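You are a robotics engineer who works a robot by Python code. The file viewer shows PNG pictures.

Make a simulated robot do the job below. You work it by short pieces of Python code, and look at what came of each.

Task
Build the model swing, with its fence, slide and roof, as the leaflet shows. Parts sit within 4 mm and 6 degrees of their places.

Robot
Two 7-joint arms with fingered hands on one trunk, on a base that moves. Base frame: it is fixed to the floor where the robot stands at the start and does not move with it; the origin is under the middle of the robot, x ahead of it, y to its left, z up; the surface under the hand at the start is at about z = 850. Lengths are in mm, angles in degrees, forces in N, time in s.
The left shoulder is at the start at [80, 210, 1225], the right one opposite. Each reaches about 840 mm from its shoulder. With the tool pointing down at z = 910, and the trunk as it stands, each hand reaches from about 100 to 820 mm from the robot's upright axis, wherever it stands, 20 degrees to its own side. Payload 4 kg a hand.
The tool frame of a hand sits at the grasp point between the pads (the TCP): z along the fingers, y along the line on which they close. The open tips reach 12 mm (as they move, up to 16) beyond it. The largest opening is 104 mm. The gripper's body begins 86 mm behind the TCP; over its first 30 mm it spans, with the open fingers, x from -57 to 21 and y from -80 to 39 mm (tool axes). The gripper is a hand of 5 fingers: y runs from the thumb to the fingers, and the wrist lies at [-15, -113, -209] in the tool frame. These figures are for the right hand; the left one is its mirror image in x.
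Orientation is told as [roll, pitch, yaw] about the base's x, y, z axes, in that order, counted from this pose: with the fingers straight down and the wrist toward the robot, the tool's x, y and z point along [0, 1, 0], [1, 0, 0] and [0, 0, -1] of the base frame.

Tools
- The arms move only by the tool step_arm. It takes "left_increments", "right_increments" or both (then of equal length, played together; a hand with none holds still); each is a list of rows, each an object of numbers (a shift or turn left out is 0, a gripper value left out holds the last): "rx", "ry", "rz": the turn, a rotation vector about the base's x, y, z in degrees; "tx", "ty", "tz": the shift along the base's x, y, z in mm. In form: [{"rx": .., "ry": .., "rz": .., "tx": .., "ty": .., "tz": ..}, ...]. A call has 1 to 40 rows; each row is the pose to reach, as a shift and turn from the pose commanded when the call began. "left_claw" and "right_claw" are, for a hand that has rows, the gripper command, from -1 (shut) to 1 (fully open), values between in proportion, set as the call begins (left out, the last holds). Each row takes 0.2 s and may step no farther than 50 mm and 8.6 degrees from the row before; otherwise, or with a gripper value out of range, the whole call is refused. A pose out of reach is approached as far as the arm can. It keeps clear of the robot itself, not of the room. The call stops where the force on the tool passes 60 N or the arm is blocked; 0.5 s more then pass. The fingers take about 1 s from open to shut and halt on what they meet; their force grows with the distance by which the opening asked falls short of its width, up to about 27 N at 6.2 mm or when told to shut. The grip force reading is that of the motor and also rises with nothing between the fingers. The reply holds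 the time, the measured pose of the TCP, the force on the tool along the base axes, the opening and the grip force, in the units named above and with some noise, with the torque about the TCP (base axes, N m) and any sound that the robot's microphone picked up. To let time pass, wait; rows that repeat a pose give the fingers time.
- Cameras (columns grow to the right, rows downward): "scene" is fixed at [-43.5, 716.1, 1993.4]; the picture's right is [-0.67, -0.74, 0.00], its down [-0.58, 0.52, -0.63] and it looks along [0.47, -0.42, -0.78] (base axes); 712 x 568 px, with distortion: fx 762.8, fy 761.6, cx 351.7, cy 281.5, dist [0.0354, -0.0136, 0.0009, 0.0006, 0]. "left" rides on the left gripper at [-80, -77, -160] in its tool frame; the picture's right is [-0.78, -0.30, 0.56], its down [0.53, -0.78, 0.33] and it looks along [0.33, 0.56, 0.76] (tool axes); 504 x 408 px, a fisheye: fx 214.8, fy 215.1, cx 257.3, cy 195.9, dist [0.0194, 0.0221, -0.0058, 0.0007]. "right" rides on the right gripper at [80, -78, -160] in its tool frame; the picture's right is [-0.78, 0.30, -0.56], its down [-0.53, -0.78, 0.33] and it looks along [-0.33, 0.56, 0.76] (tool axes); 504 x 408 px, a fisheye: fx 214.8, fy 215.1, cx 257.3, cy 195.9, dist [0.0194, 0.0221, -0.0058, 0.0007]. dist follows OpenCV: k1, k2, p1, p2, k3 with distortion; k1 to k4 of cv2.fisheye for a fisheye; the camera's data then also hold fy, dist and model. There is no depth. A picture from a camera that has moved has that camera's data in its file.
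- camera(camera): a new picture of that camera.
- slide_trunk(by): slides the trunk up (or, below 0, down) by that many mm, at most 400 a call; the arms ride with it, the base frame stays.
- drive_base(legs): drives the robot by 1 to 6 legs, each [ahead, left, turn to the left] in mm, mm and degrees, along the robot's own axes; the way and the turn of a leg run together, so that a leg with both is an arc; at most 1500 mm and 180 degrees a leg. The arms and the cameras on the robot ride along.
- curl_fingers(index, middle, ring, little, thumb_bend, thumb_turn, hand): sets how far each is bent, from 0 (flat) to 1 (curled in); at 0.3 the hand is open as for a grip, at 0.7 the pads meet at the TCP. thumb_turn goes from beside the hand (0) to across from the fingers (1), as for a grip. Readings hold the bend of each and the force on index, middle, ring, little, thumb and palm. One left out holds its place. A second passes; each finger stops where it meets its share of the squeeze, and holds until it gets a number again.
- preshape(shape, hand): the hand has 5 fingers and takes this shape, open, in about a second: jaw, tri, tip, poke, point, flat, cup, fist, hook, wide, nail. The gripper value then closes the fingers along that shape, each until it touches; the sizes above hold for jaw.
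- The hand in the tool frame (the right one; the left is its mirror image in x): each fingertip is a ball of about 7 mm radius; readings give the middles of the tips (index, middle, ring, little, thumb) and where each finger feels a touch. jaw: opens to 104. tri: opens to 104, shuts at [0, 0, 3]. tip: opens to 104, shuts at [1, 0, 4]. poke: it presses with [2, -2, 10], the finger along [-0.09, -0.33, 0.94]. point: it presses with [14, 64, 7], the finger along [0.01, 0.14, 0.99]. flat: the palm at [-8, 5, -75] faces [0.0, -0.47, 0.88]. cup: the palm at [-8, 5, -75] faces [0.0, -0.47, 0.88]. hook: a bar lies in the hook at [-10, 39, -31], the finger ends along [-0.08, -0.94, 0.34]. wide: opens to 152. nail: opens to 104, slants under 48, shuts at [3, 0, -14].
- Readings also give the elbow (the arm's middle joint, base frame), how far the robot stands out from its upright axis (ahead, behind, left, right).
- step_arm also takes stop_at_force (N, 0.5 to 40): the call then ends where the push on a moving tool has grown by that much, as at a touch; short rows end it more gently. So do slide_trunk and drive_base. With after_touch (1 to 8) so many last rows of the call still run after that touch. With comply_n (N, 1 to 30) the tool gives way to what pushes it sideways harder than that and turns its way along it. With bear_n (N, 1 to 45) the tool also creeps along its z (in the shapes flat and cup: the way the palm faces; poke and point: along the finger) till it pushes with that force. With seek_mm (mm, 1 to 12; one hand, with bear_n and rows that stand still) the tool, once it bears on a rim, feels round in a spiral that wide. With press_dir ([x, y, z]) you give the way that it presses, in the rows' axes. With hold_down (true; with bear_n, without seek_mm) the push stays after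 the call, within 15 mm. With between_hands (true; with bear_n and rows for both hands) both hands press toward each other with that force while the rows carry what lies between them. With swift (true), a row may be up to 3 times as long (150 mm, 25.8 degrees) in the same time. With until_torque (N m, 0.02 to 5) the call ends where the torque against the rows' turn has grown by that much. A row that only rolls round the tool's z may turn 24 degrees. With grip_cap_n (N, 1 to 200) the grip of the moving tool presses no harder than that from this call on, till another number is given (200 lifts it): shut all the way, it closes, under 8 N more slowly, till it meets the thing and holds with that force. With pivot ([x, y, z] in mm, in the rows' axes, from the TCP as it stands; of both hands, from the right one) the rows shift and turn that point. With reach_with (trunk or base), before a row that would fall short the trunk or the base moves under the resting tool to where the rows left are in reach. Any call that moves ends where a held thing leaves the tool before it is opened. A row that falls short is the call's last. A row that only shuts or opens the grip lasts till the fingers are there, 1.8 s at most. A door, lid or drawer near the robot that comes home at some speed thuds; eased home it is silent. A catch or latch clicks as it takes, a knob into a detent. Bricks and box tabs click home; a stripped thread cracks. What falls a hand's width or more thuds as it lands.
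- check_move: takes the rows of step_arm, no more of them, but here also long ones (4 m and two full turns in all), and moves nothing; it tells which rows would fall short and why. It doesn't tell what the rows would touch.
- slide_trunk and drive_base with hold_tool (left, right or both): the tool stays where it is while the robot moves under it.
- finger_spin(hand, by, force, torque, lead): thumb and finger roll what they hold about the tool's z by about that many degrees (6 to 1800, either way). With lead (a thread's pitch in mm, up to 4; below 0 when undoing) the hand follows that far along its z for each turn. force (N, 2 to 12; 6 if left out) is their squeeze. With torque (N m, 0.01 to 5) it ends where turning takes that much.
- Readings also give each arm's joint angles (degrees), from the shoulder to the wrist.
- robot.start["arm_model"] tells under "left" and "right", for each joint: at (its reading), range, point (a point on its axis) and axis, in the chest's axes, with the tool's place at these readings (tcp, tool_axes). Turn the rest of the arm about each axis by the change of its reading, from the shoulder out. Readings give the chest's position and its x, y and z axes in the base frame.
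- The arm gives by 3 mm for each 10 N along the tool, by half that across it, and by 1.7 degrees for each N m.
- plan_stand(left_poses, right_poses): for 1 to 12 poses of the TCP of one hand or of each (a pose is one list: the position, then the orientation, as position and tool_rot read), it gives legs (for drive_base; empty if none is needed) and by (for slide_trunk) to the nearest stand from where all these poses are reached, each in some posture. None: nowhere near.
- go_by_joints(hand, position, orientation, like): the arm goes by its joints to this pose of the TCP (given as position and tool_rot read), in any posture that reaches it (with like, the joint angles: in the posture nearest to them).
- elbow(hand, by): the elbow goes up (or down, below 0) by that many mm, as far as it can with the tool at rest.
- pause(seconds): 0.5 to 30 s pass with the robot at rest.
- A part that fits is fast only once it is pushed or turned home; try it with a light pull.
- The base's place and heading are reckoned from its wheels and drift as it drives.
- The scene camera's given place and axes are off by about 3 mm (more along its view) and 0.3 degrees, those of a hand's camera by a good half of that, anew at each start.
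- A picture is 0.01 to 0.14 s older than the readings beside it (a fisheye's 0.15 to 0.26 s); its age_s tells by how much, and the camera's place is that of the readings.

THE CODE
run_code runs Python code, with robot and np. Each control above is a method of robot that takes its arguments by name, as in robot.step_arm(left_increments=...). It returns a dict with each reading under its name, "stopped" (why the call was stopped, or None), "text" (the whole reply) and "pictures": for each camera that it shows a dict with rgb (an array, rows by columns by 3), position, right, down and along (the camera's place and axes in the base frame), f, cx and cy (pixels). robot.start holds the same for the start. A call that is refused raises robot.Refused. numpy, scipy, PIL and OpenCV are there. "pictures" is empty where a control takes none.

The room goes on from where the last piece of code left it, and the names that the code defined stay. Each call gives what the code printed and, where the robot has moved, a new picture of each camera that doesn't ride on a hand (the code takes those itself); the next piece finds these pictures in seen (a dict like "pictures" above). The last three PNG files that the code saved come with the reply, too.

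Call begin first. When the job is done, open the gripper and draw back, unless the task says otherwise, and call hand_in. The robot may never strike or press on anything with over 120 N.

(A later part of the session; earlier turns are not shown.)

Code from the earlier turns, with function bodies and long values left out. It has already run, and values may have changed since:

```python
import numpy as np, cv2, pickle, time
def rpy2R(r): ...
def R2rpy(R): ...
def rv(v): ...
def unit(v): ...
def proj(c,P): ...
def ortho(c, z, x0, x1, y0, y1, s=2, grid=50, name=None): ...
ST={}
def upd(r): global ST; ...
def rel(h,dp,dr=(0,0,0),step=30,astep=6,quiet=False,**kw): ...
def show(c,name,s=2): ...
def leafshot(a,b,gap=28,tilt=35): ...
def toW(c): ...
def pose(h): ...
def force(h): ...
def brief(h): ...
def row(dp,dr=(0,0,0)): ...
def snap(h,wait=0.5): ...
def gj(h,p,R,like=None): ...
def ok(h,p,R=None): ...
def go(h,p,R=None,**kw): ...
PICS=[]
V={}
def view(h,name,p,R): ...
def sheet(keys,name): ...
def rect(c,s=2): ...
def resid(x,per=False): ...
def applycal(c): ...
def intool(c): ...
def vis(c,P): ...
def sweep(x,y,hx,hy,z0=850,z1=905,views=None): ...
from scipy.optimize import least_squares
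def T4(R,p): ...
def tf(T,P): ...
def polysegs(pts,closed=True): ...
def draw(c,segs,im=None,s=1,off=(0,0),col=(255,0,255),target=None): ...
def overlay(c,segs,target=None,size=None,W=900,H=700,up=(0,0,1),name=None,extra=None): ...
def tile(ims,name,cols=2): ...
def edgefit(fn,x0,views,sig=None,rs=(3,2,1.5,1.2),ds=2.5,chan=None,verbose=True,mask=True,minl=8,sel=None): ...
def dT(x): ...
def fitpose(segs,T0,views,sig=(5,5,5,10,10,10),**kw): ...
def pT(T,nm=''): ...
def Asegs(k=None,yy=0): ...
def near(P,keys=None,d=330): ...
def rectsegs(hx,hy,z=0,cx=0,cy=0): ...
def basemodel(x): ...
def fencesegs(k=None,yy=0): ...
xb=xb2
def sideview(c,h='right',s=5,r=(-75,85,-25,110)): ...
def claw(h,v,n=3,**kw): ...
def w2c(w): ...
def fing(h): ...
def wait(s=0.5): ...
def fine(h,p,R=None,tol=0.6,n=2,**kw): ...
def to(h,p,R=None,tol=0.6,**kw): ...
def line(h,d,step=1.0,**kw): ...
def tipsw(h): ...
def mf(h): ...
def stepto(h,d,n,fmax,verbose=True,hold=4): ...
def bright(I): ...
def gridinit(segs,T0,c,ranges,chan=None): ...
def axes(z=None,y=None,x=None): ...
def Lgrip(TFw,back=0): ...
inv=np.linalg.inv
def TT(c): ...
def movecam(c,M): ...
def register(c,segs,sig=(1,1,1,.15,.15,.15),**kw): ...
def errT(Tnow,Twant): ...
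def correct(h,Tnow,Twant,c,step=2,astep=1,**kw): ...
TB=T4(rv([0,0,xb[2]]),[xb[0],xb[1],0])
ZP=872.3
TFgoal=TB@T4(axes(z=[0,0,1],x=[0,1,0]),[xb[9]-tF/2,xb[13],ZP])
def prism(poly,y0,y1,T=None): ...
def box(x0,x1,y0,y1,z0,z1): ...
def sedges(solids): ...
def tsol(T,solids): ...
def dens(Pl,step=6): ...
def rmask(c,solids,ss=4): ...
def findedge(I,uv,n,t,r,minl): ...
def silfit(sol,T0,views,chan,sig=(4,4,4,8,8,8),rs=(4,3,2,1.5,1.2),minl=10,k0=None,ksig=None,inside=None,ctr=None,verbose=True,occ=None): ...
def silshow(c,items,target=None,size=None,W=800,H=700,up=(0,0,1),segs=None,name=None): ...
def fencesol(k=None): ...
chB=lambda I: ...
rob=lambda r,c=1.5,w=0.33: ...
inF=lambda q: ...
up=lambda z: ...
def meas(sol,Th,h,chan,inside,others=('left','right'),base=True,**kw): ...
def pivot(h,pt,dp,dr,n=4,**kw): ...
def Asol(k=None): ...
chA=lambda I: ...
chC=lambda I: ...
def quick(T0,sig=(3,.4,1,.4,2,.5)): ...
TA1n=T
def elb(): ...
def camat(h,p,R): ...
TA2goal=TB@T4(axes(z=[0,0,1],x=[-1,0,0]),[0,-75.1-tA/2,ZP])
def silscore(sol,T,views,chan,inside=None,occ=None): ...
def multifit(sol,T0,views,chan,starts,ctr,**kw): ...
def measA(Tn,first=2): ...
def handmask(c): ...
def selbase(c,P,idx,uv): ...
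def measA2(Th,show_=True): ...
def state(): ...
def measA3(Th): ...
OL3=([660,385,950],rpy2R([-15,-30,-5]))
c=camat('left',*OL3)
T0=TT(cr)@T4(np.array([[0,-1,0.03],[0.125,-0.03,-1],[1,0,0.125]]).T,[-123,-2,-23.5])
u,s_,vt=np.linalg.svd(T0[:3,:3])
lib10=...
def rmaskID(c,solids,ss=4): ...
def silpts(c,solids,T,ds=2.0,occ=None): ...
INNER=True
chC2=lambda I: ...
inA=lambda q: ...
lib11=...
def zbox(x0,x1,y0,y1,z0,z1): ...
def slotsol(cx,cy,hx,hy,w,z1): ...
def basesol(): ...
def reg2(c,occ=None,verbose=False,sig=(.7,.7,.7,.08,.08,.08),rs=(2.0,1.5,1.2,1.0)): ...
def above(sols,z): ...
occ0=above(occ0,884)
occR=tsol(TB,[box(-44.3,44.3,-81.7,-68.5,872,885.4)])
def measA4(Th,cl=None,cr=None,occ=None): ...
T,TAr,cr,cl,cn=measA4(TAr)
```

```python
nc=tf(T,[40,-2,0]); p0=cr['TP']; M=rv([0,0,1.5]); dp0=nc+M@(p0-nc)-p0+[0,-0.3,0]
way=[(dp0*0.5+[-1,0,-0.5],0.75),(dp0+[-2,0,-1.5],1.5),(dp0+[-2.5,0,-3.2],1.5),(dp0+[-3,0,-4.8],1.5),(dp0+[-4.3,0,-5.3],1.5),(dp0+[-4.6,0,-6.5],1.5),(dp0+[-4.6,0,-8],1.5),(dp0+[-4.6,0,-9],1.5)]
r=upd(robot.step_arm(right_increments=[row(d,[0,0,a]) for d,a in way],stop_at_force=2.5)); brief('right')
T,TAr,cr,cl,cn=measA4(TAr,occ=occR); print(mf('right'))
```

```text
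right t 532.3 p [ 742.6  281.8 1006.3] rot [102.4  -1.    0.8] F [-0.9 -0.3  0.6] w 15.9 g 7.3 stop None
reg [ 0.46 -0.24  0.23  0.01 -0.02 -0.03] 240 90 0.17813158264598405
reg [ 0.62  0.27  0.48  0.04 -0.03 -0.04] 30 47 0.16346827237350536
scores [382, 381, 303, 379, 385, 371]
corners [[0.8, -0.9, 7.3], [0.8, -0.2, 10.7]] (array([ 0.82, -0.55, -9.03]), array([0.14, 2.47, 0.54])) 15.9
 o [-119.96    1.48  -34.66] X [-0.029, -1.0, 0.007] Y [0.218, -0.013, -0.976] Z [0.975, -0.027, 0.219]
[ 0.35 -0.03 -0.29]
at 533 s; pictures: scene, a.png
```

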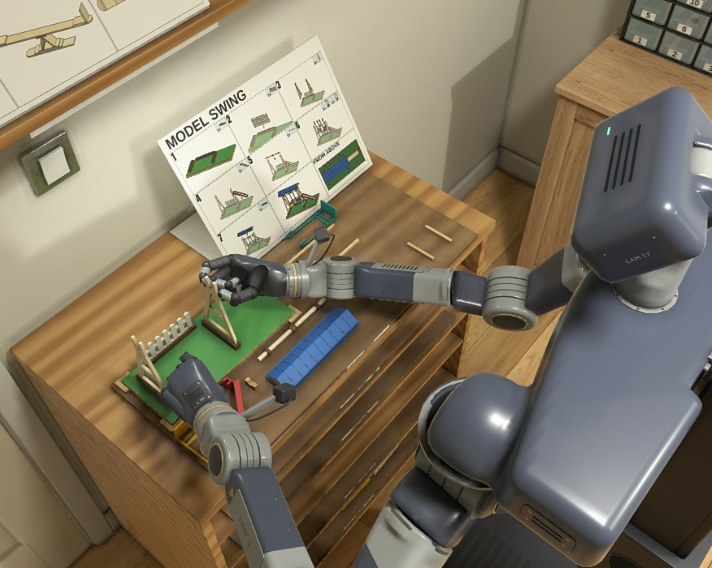

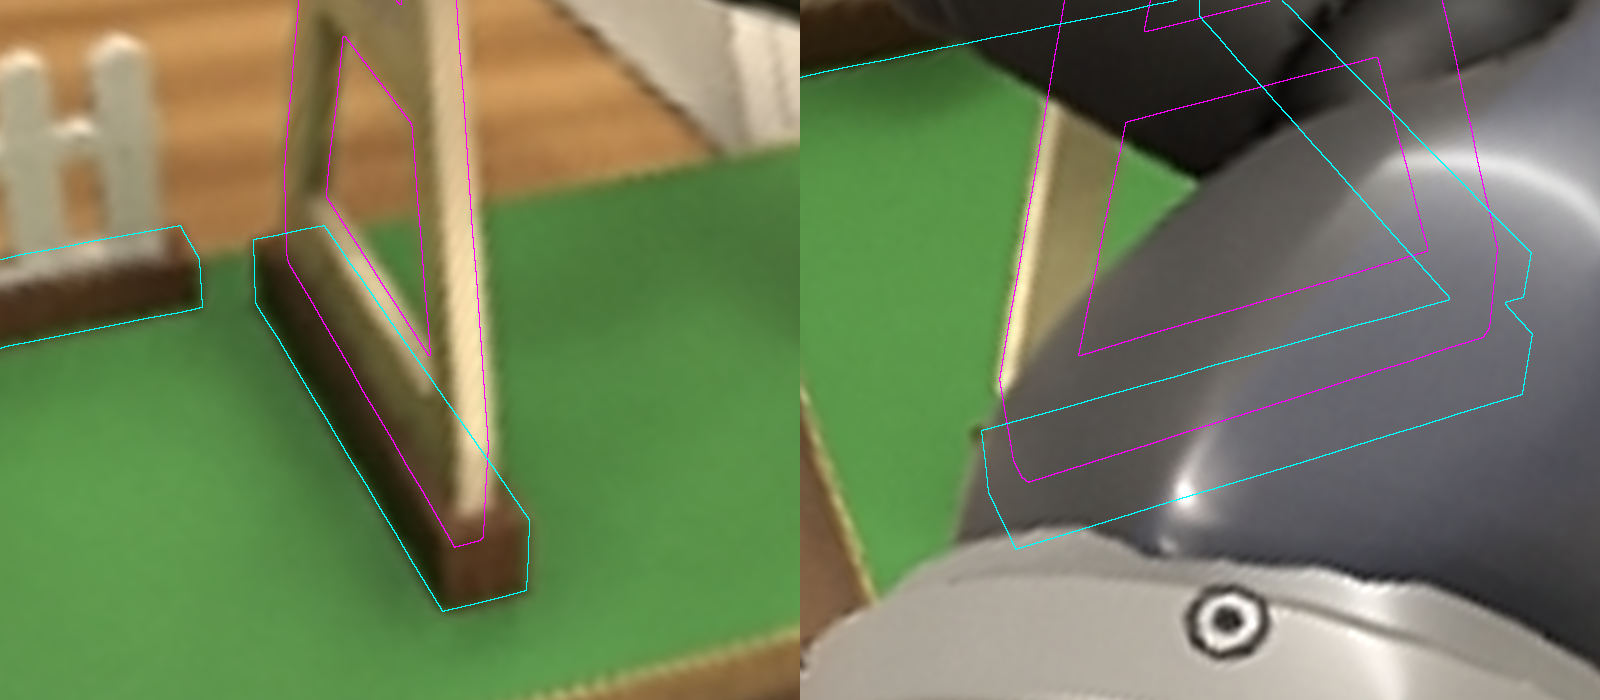

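```python
pivot('right',T[:3,3],[0.5,0,-4],[0,2.2,0.2],n=5,stop_at_force=3)
stepto('right',[0,0,-1],8,1.8)
T,TAr,cr,cl,cn=measA4(TAr,occ=occR); print(mf('right'))
```

```text
right [ 747.67  281.59 1002.3 ] F [ 0.4   0.16 -0.08] 
0 [ 747.68  281.68 1002.4 ] F [-0.43  0.99 -0.32] w 15.9 ff [8.6, 0.1, 0.1, 0.0, 8.4, 0.0] 
1 [ 748.5   281.77 1001.5 ] F [0.04 0.25 0.45] w 15.9 ff [8.7, 0.0, 0.0, 0.0, 8.3, 0.0] 
2 [ 748.75  281.43 1000.8 ] F [0.   0.45 0.28] w 15.9 ff [8.7, 0.1, 0.0, 0.1, 8.1, 0.0] 
3 [748.2  281.11 999.  ] F [ 0.02  0.24 -0.11] w 15.9 ff [8.7, 0.0, 0.0, 0.0, 8.1, 0.0] 
4 [747.41 281.22 997.8 ] F [-0.34  0.59  0.53] w 15.9 ff [8.9, 0.0, 0.0, 0.0, 8.0, 0.0] 
5 [747.58 280.99 998.3 ] F [-0.14  0.36  1.67] w 15.9 ff [8.3, 0.1, 0.0, 0.1, 8.4, 0.0] 
6 [748.09 281.73 996.4 ] F [-0.79  0.24  2.44] w 16.0 ff [8.4, 0.0, 0.1, 0.0, 8.5, 0.2] 
reg [ 0.54 -0.29  0.07  0.01 -0.01 -0.03] 274 93 0.21300389031223793
reg [ 0.93  0.58 -0.55  0.04  0.   -0.1 ] 36 66 0.3435944099104593
scores [346, 346, 329, 349, 346, 349]
corners [[0.9, -0.6, -0.3], [0.9, -0.5, -0.5]] (array([ 0.92, -0.56,  0.4 ]), array([-0.03, -0.13,  0.08])) 16.0
 o [-120.44   -0.48  -33.56] X [-0.012, -1.0, 0.012] Y [0.215, -0.014, -0.977] Z [0.977, -0.009, 0.215]
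[-0.78 -0.38  3.1 ]
at 542 s; pictures: scene, a.png
```

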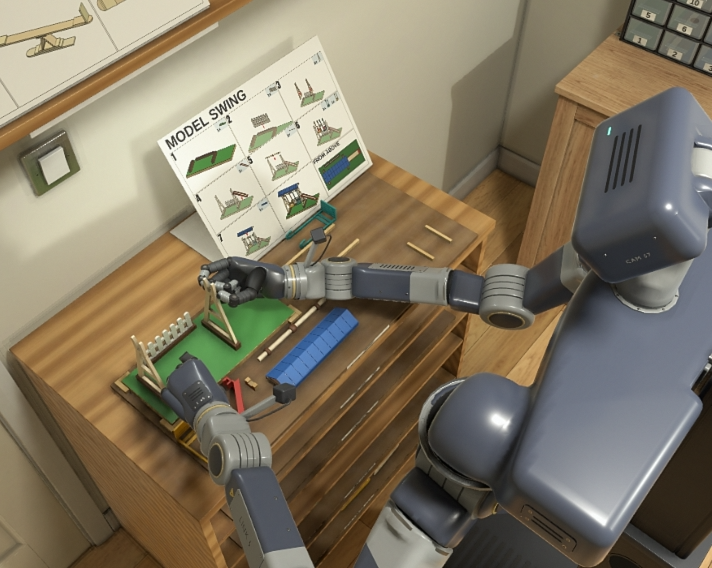

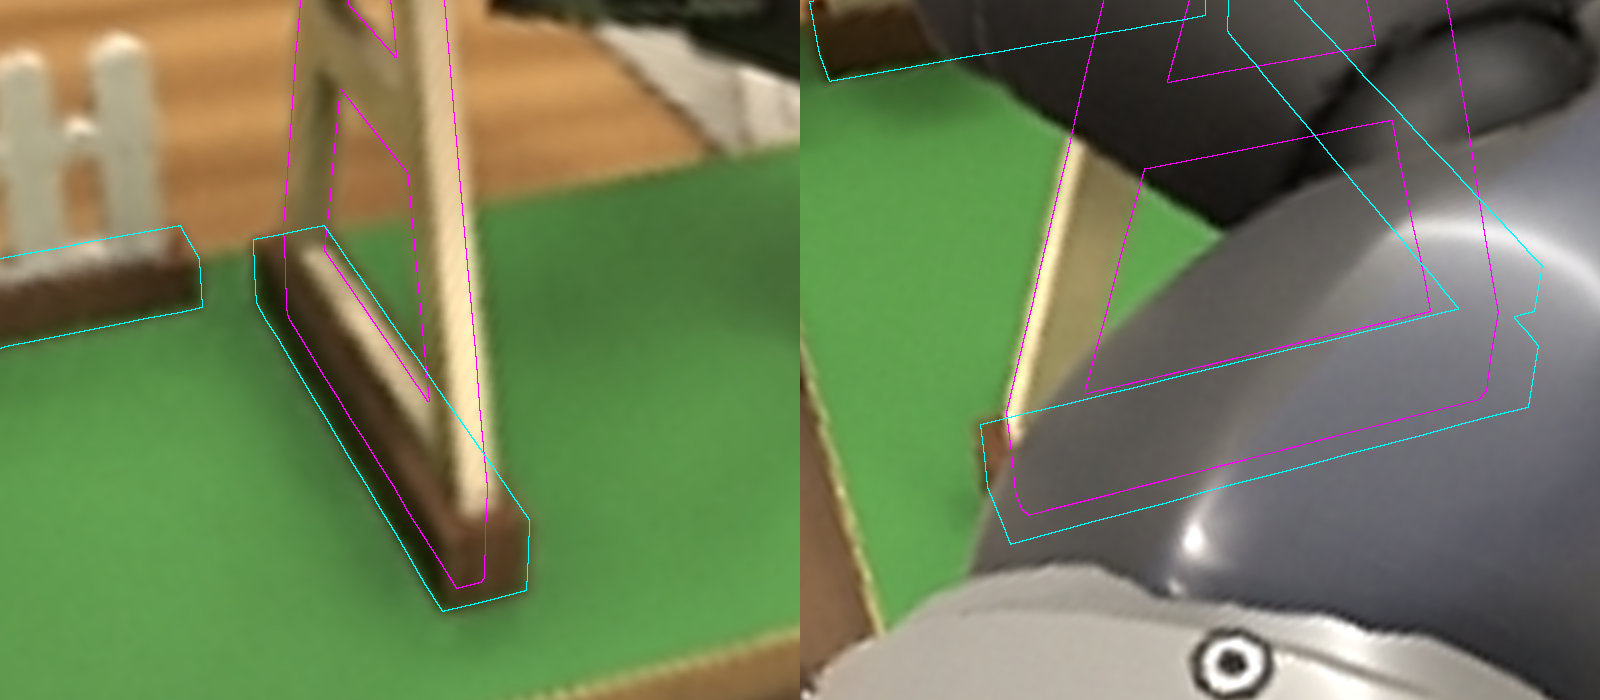

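```python
rel('right',[0,0,0.6],quiet=True)
claw('right',w2c(40),5); fing('right'); line('right',[0,-45,3],3); go('right',[720,150,1050],[70,0,0],step=20)
go('right',[700,130,1000],[35,0,10],step=20)
cl=snap('left',0.6); cr=snap('right',0)
o=occ0+above(tsol(TA2goal,Asol()),885); cl=reg2(cl,o,True); cr=reg2(cr,o,True)
TA2n=silfit(Asol(),TA2goal,[cl,cr],chC2,inside=inA,rs=(2,1.5,1.2,1.0),sig=(1,1,1,2,2,1),ctr=np.array([0,-2,0.]),minl=8,occ=occR); print(errT(TA2n,TA2goal))
occ0=occ0+above(tsol(TA2n,Asol()),885)
tile([silshow(c,[(Asol(),TA2n),(Asol(),TA1n)],size=300) for c in (cl,cr)],'a.png')
ortho(V['l1'],888,530,690,310,420,s=7,grid=10,name='b.png')
print([(k,c['position']) for k,c in V.items() if k in('l1','l0','l5','l4')])
```

```text
w 40.9 g 0.0 tips [[1.5, 27.8, -13.9], [-8.4, -5.0, -48.0], [-24.9, -6.7, -54.7], [-37.2, -7.2, -62.1], [1.8, -27.6, -15.0]] ff [0.0, 0.0, 0.0, 0.1, 0.0, 0.0]
right t 548.1 p [ 747.8  236.9 1000. ] rot [102.6   0.8   1.2] F [-0.1 -0.4 -0.3] w 40.9 g 0.1 stop None
right t 550.1 p [ 720.4  149.7 1049.3] rot [70.   0.2 -0.2] F [-0.8  0.   0.1] w 40.9 g 0.1 stop None
right t 552.2 p [ 698.9  129.5 1001.4] rot [34.9  0.2 10. ] F [ 0.2 -0.7  0.1] w 40.9 g 0.1 stop None
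reg [ 0.36 -0.42  0.17  0.01 -0.01 -0.04] 268 91 0.17466805668057625
reg [ 0.76  0.54  0.07  0.1  -0.04 -0.03] 280 113 0.2207538882877722
sil [ 0.62 -0.07 -0.43  1.54  0.03 -0.28  0.18] n [355, 266] med [0.24, 0.13] sd [0.3  0.21 0.21 0.12 0.16 0.25]
(array([ 0.63, -0.06,  0.38]), array([1.54, 0.05, 0.28]))
[('l0', array([ 638.3 ,  338.88, 1181.06])), ('l1', array([ 610.33,  357.03, 1070.56])), ('l4', array([ 558.08,  332.85, 1091.47])), ('l5', array([ 656.49,  243.96, 1151.74]))]
at 553 s; pictures: scene, a.png, b.png
```

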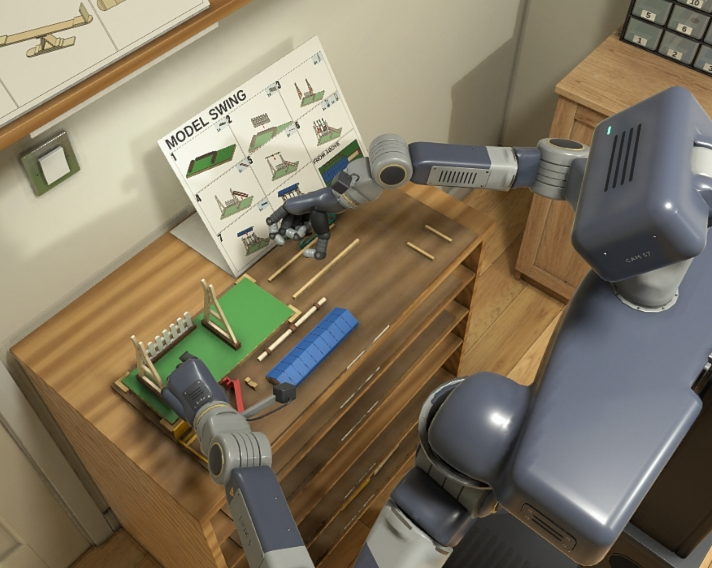

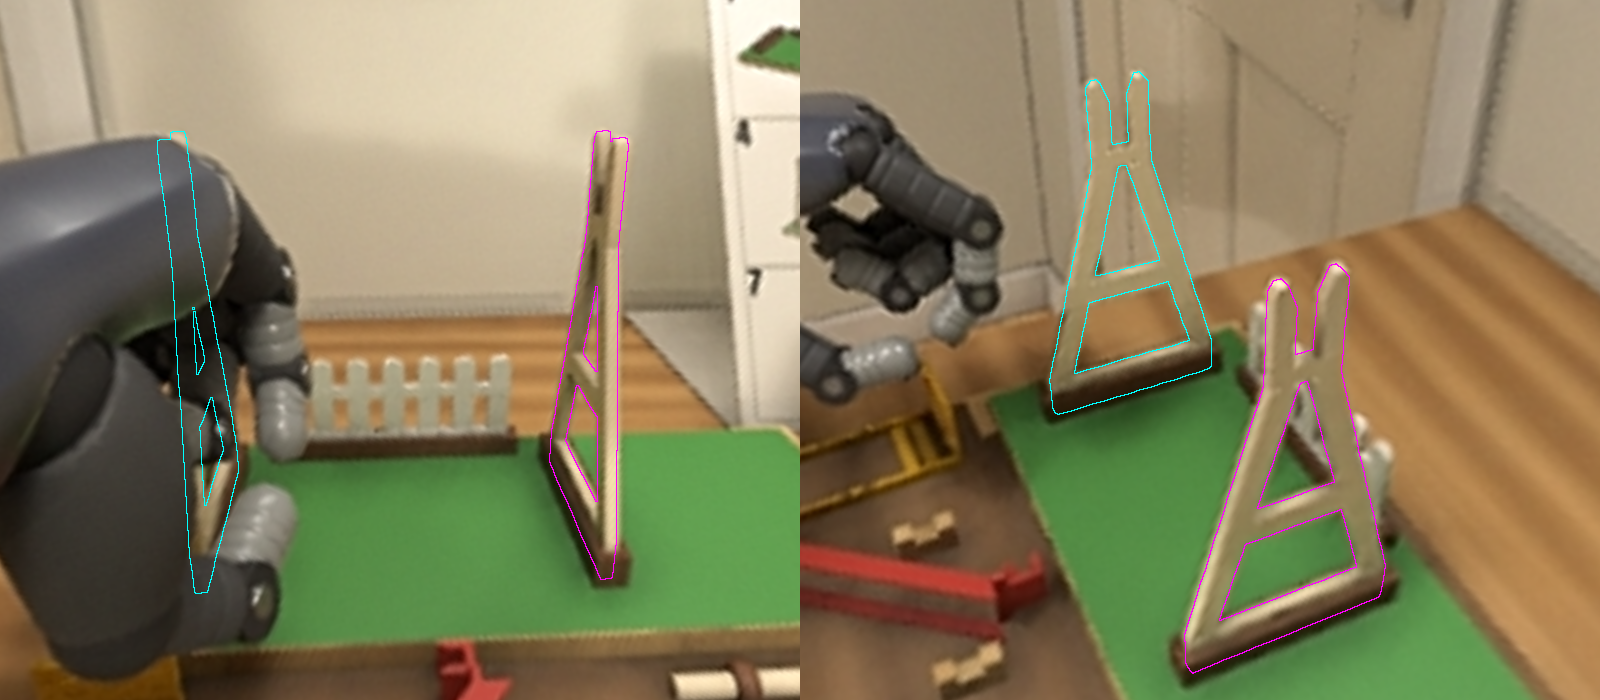

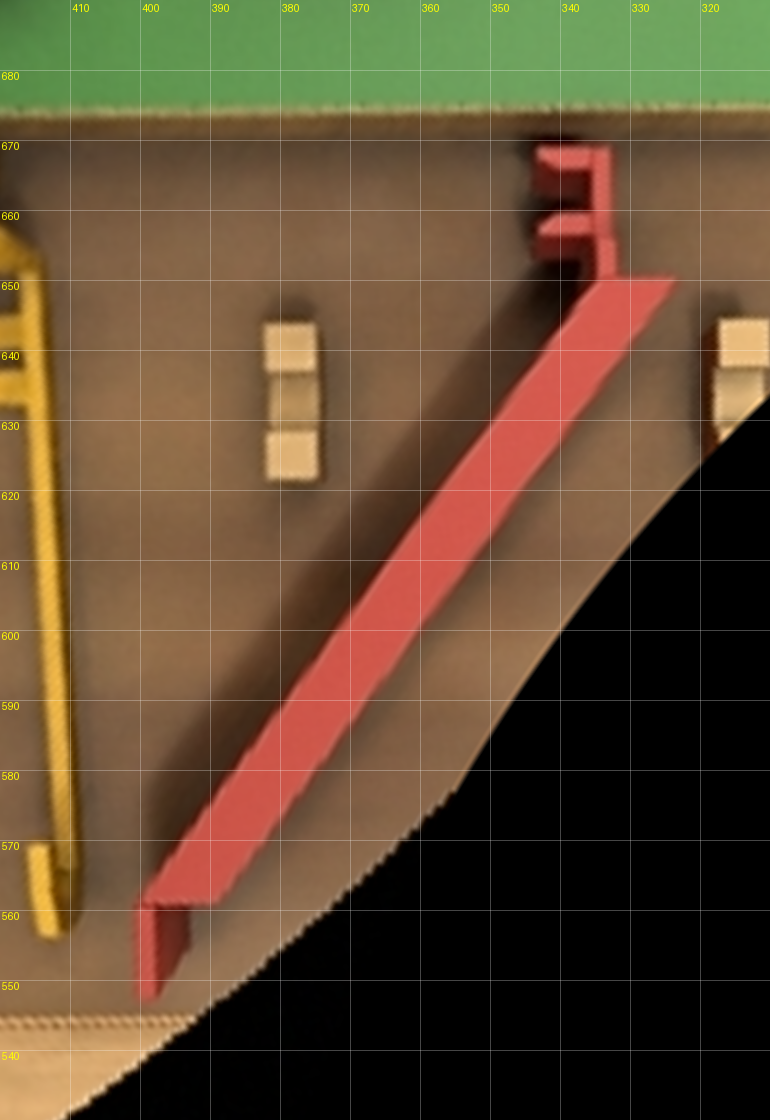

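```python
go('left',[600,420,1000],[10,0,0],step=25)
view('left','s0',[650,480,950],[25,0,0])
view('left','s1',[640,430,940],[0,-30,0])
view('left','s2',[600,380,935],[0,0,20])
def slidesol(k=None):
    hw,hh,a0,a1,a2,zr,g,pl,zt=SK if k is None else k
    S=[box(-g-3,a0,-hh,hh,zt,zt+3),prism([(-g-3,zt),(-g-3,zt-pl),(-g-1.5,zt-pl),(-g,zt-pl+2),(-g,zt)],-hh,hh),prism([(g+3,zt),(g+3,zt-pl),(g+1.5,zt-pl),(g,zt-pl+2),(g,zt)],-hh,hh),
       prism([(a0,zt),(a0,zt+3),(a1,3),(a1,0)],-hw+2,hw-2),box(a1,a2,-hw+2,hw-2,0,3)]
    for s in(-1,1): S.append(prism([(a0,zt),(a0,zt+zr),(a1,zr),(a1,0)],s*(hw-2),s*hw))
    return S
SK=np.array([14,10,13,104,118,12,3.3,8,68.])
TS=T4(axes(x=[-1,0,0],z=[0,-1,0]),[664.5,402,874.3]); pT(TS)
vs=[V[k] for k in('s0','s1','s2','l1','l4','l3','l5','r8')]
tile([silshow(c,[(slidesol(),TS)],size=170,W=600,H=500) for c in vs[:6]],'a.png',3)
```

```text
left t 554.7 p [ 601.4  420.5 1000.5] rot [10.   0.5 -0.2] F [-0.6 -0.1  0.5] w 8.1 g 0.1 stop None
 o [664.5 402.  874.3] X [-1.0, 0.0, 0.0] Y [-0.0, -0.0, -1.0] Z [0.0, -1.0, 0.0]
at 563 s; pictures: scene, a.png
```

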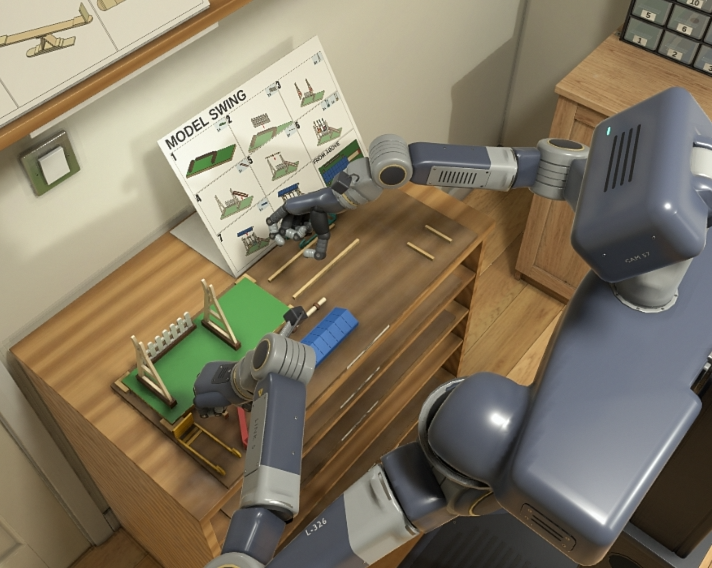

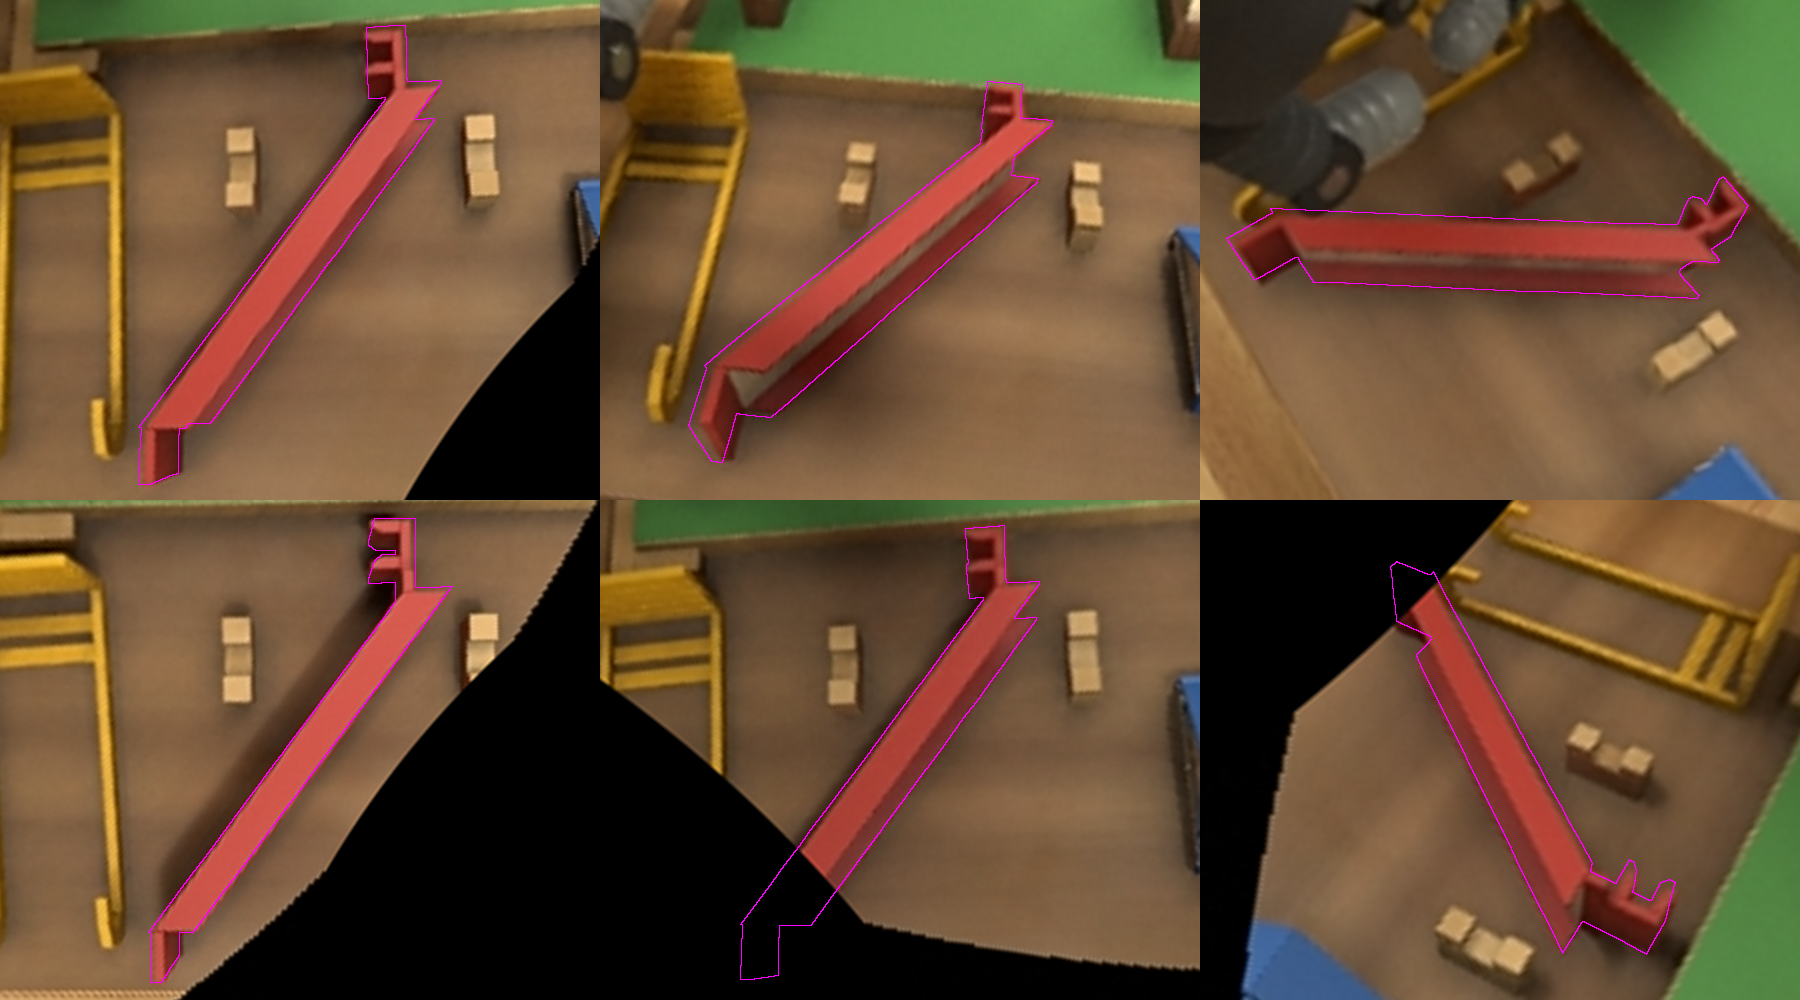

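```python
chR=lambda I: (I[...,0]-I[...,1])/(I[...,0]+25)*200
INNER=False
TS,SK=silfit(slidesol,TS,vs,chR,k0=SK,ksig=[2,2,2,3,3,2,1,1,2],rs=(3,2,1.5,1.2),minl=10); pT(TS); print(SK)
tile([silshow(c,[(slidesol(),TS)],size=60,target=tf(TS,[5,0,66]),W=600,H=500) for c in vs[:6]],'a.png',3)
```

```text
sil [ -1.23   0.66   0.88   0.08   0.04   0.38  12.24   8.7   13.27 104.1  117.82  13.33   3.34   7.08  66.77   0.3 ] n [157, 183, 178, 318, 136, 156, 158, 125] med [0.14, 0.18, 0.11, 0.13, 0.13, 0.25, 0.18, 0.12] sd [0.27 0.2  0.8  0.37 0.62 0.32]
 o [665.76 401.09 873.83] X [-1.0, 0.001, -0.007] Y [0.007, -0.001, -1.0] Z [-0.001, -1.0, 0.001]
[ 12.24   8.7   13.27 104.1  117.82  13.33   3.34   7.08  66.77]
at 563 s; pictures: a.png
```

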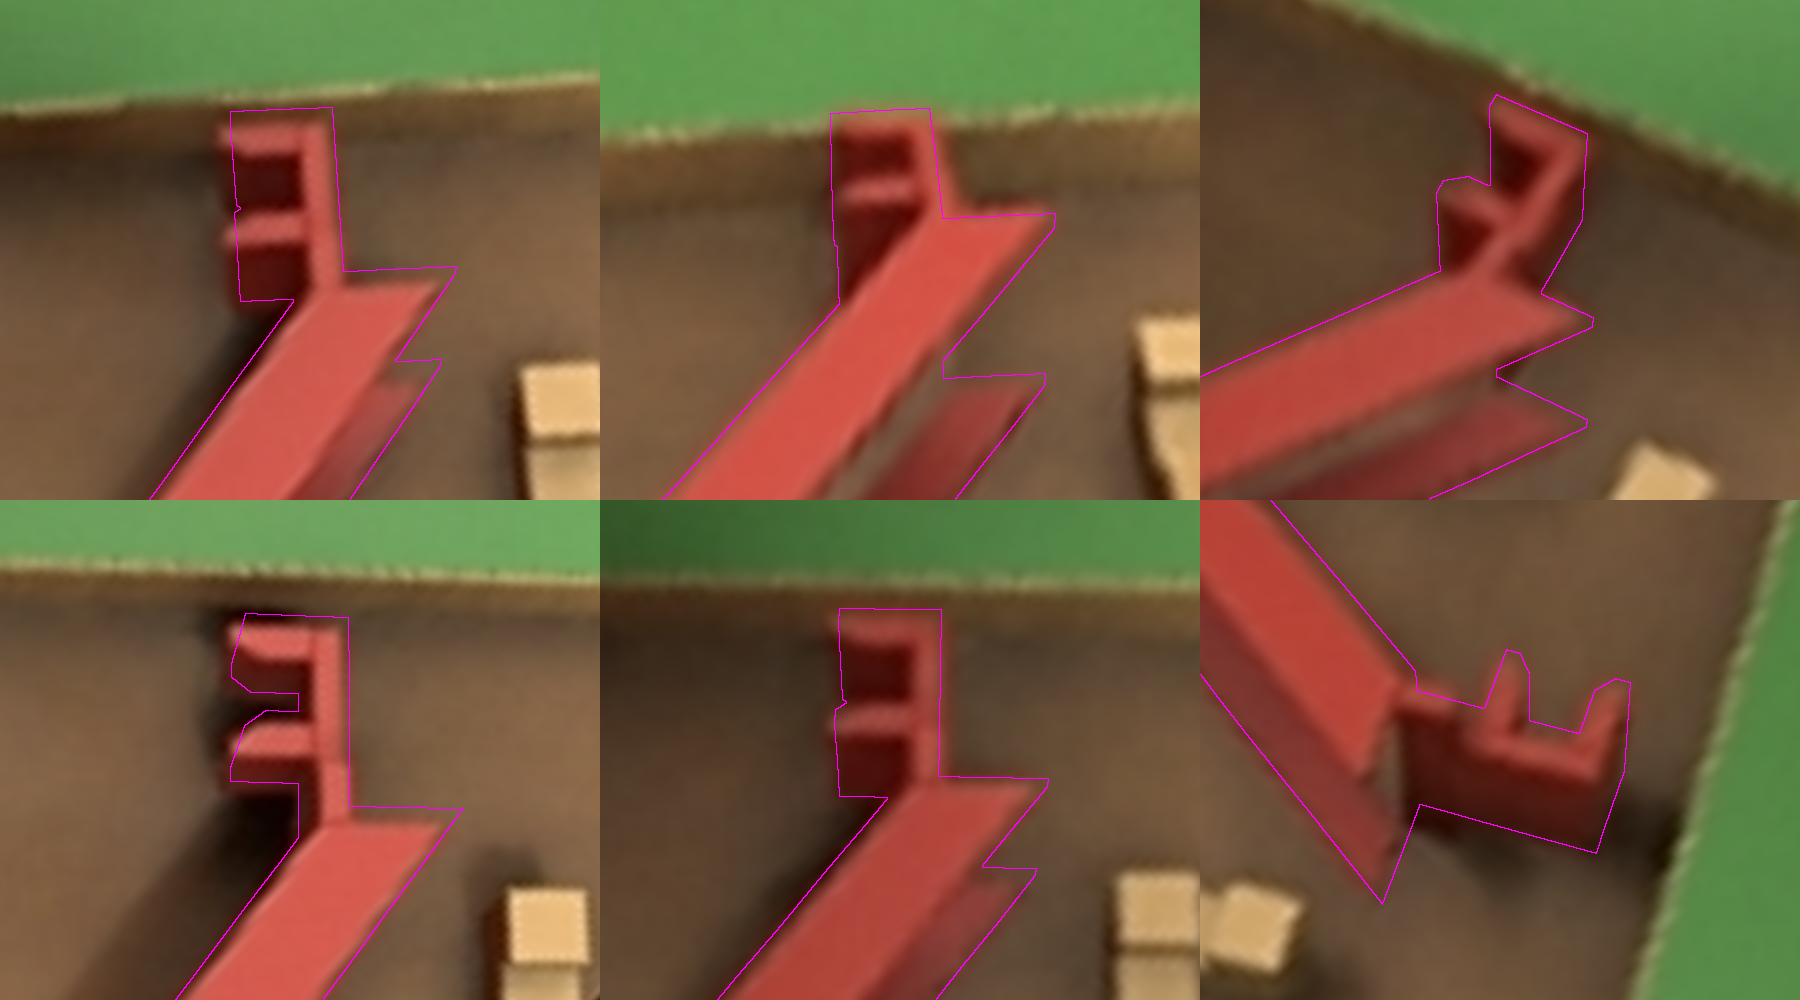

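```python
INNER=True
chRGB=lambda I: I*1.0
def slidesol(k=None):
    hw,hh,a0,a1,a2,zr,g,pl,zt,hf=SK if k is None else k
    S=[box(-g-3,a0,-hh,hh,zt,zt+2.8),prism([(-g-3,zt),(-g-3,zt-pl),(-g-1.3,zt-pl),(-g,zt-pl+2.5),(-g,zt)],-hh,hh),prism([(g+3,zt),(g+3,zt-pl),(g+1.3,zt-pl),(g,zt-pl+2.5),(g,zt)],-hh,hh),
       prism([(a0,zt),(a0,zt+3),(a1,3),(a1,0)],-hw+1.5,hw-1.5),box(a1,a2,-hf,hf,0,2.8)]
    for s in(-1,1): S.append(prism([(a0,zt),(a0,zt+zr),(a1,zr),(a1,0)],s*(hw-1.5),s*hw))
    return S
SK=np.array([13,9,13.3,104,118,12,3.2,8,67.,12])
TS=T4(axes(x=[-1,0,0],z=[0,-1,0]),[664.9,401.3,873.3])
TS,SK=silfit(slidesol,TS,vs,chRGB,k0=SK,ksig=[1,2,2,3,3,2,1,1,2,2],sig=(2,2,2,.1,2,.1),rs=(2,1.5,1.2,1),minl=10); pT(TS); print(SK)
tile([silshow(c,[(slidesol(),TS)],size=60,target=tf(TS,[5,0,66]),W=600,H=500) for c in vs[:6]],'a.png',3)
```

```text
sil [ -0.33   1.47  -0.25  -0.07  -0.44   0.02  14.26   8.32  13.48 104.48 117.79  11.64   3.53   8.14  67.87  13.21  -0.01] n [310, 263, 341, 375, 243, 228, 303, 228] med [0.27, 0.31, 0.15, 0.19, 0.19, 0.28, 0.29, 0.1] sd [0.18 0.13 0.49 0.09 0.38 0.09]
 o [664.88 401.84 871.9 ] X [-1.0, -0.008, -0.0] Y [0.0, 0.001, -1.0] Z [0.008, -1.0, -0.001]
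[ 14.26   8.32  13.48 104.48 117.79  11.64   3.53   8.14  67.87  13.21]
at 563 s; pictures: a.png
```

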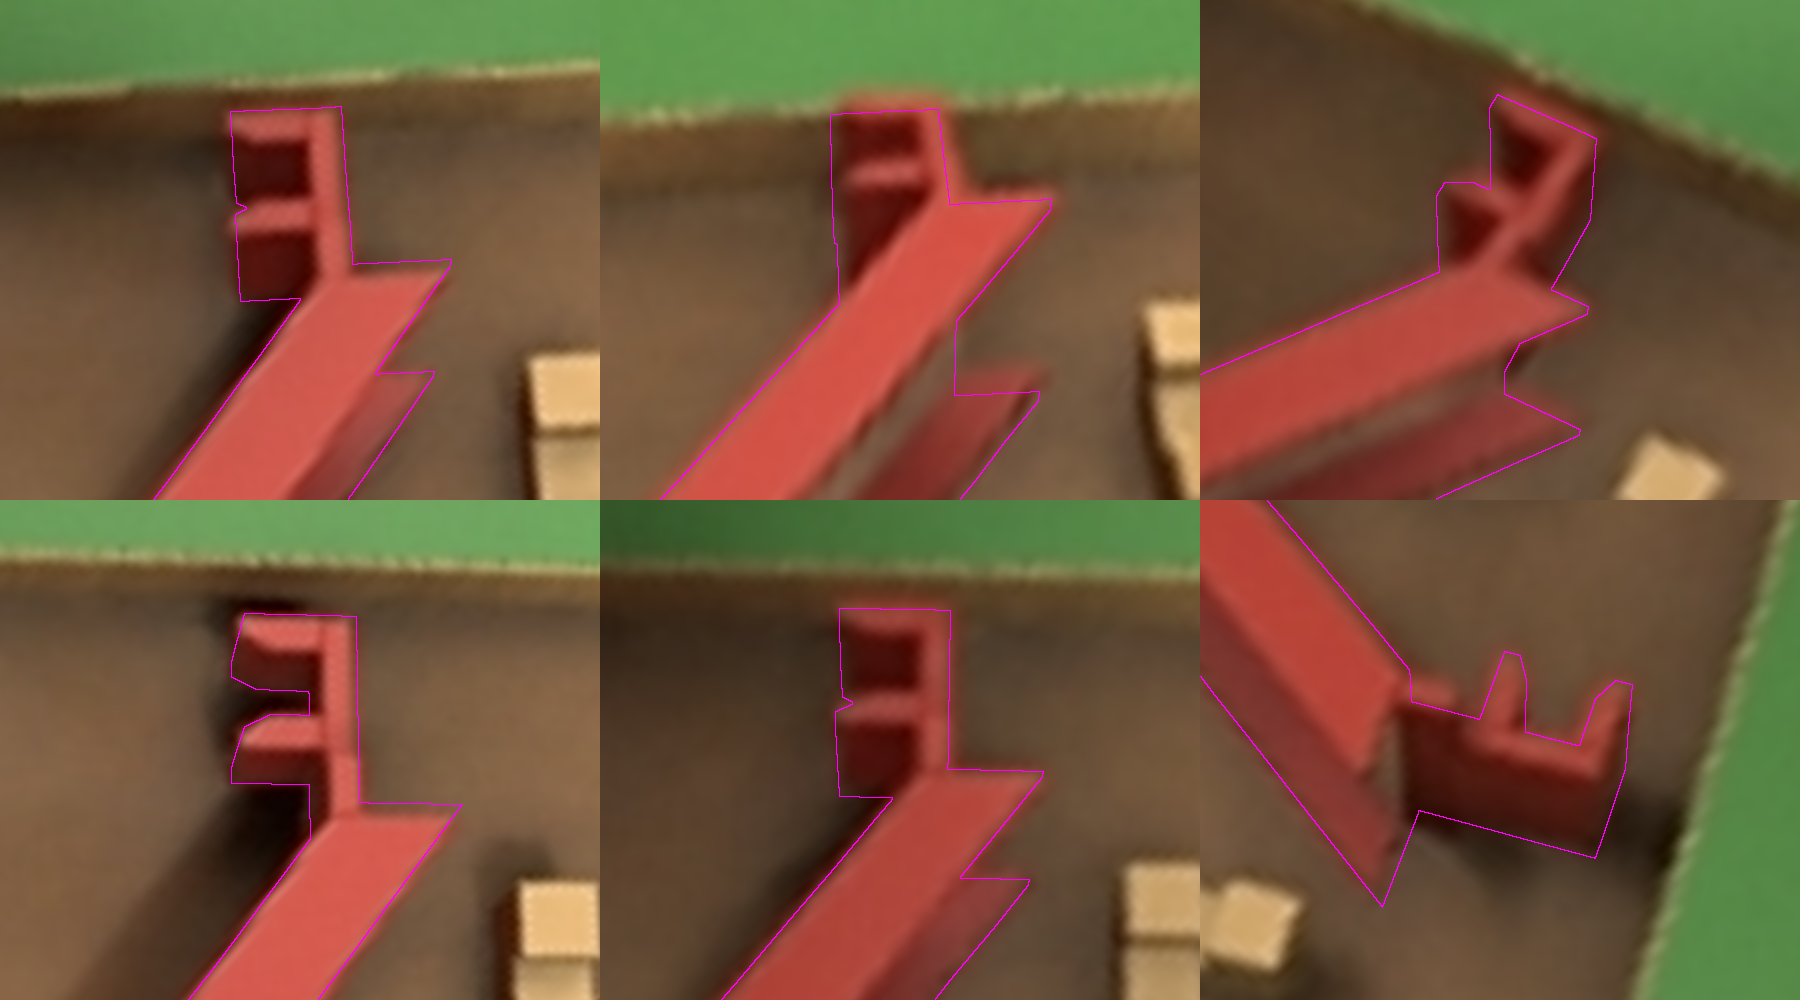

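```python
SK=np.array([13,8.5,13.5,104.5,118,11.7,3.4,8,68.,12])
TS=T4(axes(x=[-1,-0.004,0],z=[0,-1,0]),[664.8,401.8,873.3])
sl_l=unit([91,0,-68]); sl_n=np.array([-sl_l[2],0,sl_l[0]]); sl_w=np.array([0,-1,0.]); sl_0=np.array([13.5,0,68])
def SP(l,n,w): return sl_0+l*sl_l+n*sl_n+w*sl_w
RLs=axes(z=-sl_w,y=-sl_n); RRs=axes(z=-sl_n,y=-sl_w)
GL=T4(RLs,SP(26,4.7,10.7+3.6)); GR=T4(RRs,SP(78,4.7+3.6,0))
Tg=TS@GL; print(Tg[:3,3],R2rpy(Tg[:3,:3]))
line('left',[0,0,30],8)
upd(robot.preshape(shape='tri',hand='left')); claw('left',w2c(24),4); fing('left')
go('left',Tg[:3,3]+[0,0,50],Tg[:3,:3],step=20)
cl=to('left',Tg[:3,3]+[0,0,20],Tg[:3,:3]); print(ST['left_joint angles'])
T=silfit(slidesol(),TS,[cl],chRGB,sig=(1,.3,1,.1,.5,.1),rs=(2,1.5,1.2,1),minl=10,inside=lambda q:q[...,0]>1.6*q[...,1])
silshow(cl,[(slidesol(),T)],size=170,name='a.png')
TSg=TA2n@T4(axes(x=[0,1,0],z=[0,0,1]),[0,-2,0]); pT(TSg)
```

```text
[627.66 345.6  887.6 ] [ 0.    0.   53.23]
left t 563.8 p [599.8 382.1 964.1] rot [-0.3  0.  19.8] F [-0.2 -0.3 -0.5] w 8.1 g 0.0 stop None
w 25.9 g 0.1 tips [[-9.3, 19.2, 3.9], [9.3, 19.3, 3.4], [25.0, -6.6, -56.1], [36.1, -7.8, -61.6], [0.1, -19.6, 3.3]] ff [0.1, 0.1, 0.0, 0.0, 0.0, 0.0]
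left t 569.1 p [627.4 344.5 937.6] rot [ 0.2 -0.1 53.6] F [ 0.7  1.  -0.7] w 26.0 g 0.0 stop None
left at [626.96 345.49 907.91] [ 0.42  0.13 53.  ] err [ 0.7   0.11 -0.31]
[38.2, 64.8, -89.9, 96.5, 29.6, -105.0, 105.2]
sil [-0.33  0.02  1.    0.   -0.31  0.01  0.13] n [117] med [0.1] sd [0.19 0.29 0.26 0.1  0.25 0.1 ]
 o [745.52 275.88 871.87] X [0.006, -1.0, 0.027] Y [1.0, 0.006, 0.001] Z [-0.001, 0.027, 1.0]
at 573 s; pictures: scene, a.png
```

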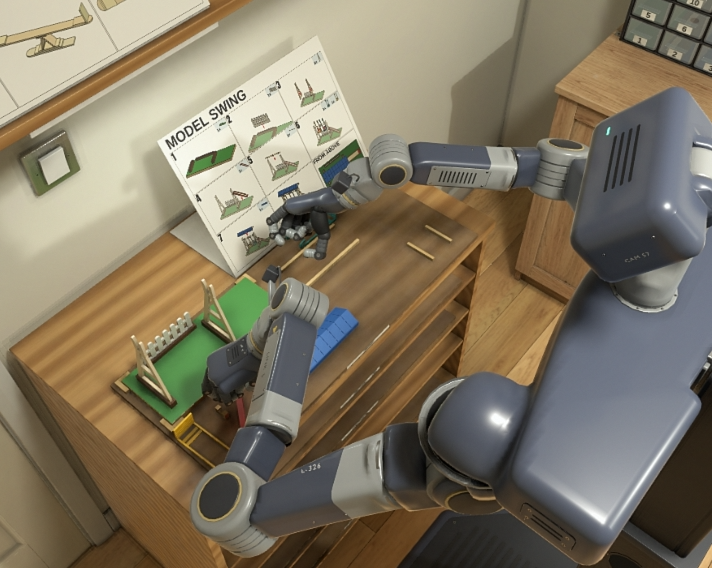

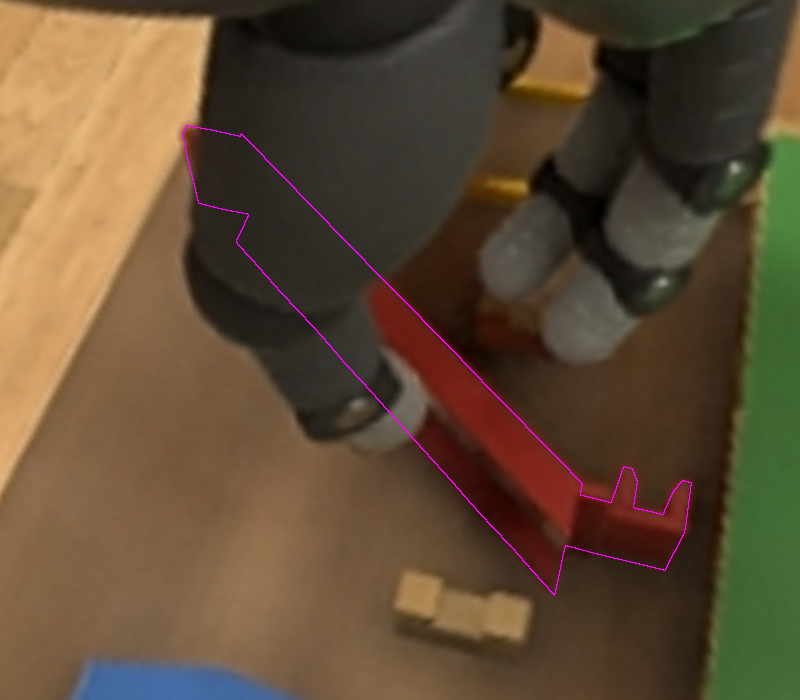

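```python
Tg=T@GL
rel('left',Tg[:3,3]+[0,0,0.3]-cl['TP'],step=2,stop_at_force=2.5)
claw('left',-1,6,grip_cap_n=6); brief('left'); fing('left')
cg=snap('left'); TSl=inv(TT(cg))@T
line('left',[0,0,25],1.5); fing('left')
cl=snap('left'); Tn=TT(cl)@TSl; cr=snap('right',0)
tile([silshow(cg,[(slidesol(),T)],size=170),silshow(cl,[(slidesol(),Tn)],size=170),silshow(cr,[(slidesol(),Tn)],size=200)],'a.png')
```

```text
left t 575.5 p [628.5 345.6 888.2] rot [ 0.4  0.1 53. ] F [-0.5  0.3  0.6] w 26.0 g 0.0 stop None
left t 577.7 p [628.5 345.5 888.4] rot [ 0.4  0.1 53. ] F [-0.1 -0.4 -0.7] w 5.1 g 5.5 stop None
w 5.1 g 5.5 tips [[-9.3, 7.0, 4.4], [9.0, 9.0, 2.8], [24.7, -6.8, -63.2], [35.5, -6.9, -68.7], [0.4, -12.6, 3.2]] ff [3.8, 2.5, 0.1, 0.0, 6.3, 0.0]
left t 581.9 p [627.6 346.1 914.7] rot [ 0.4  0.1 53. ] F [-0.2  0.1  0.2] w 5.4 g 5.5 stop None
w 5.4 g 5.5 tips [[-9.3, 8.4, 4.5], [9.0, 9.0, 2.8], [24.8, -4.0, -66.1], [36.0, -5.5, -70.3], [-0.3, -12.0, 2.6]] ff [3.4, 2.6, 0.0, 0.0, 5.9, 0.0]
at 582 s; pictures: scene, a.png
```

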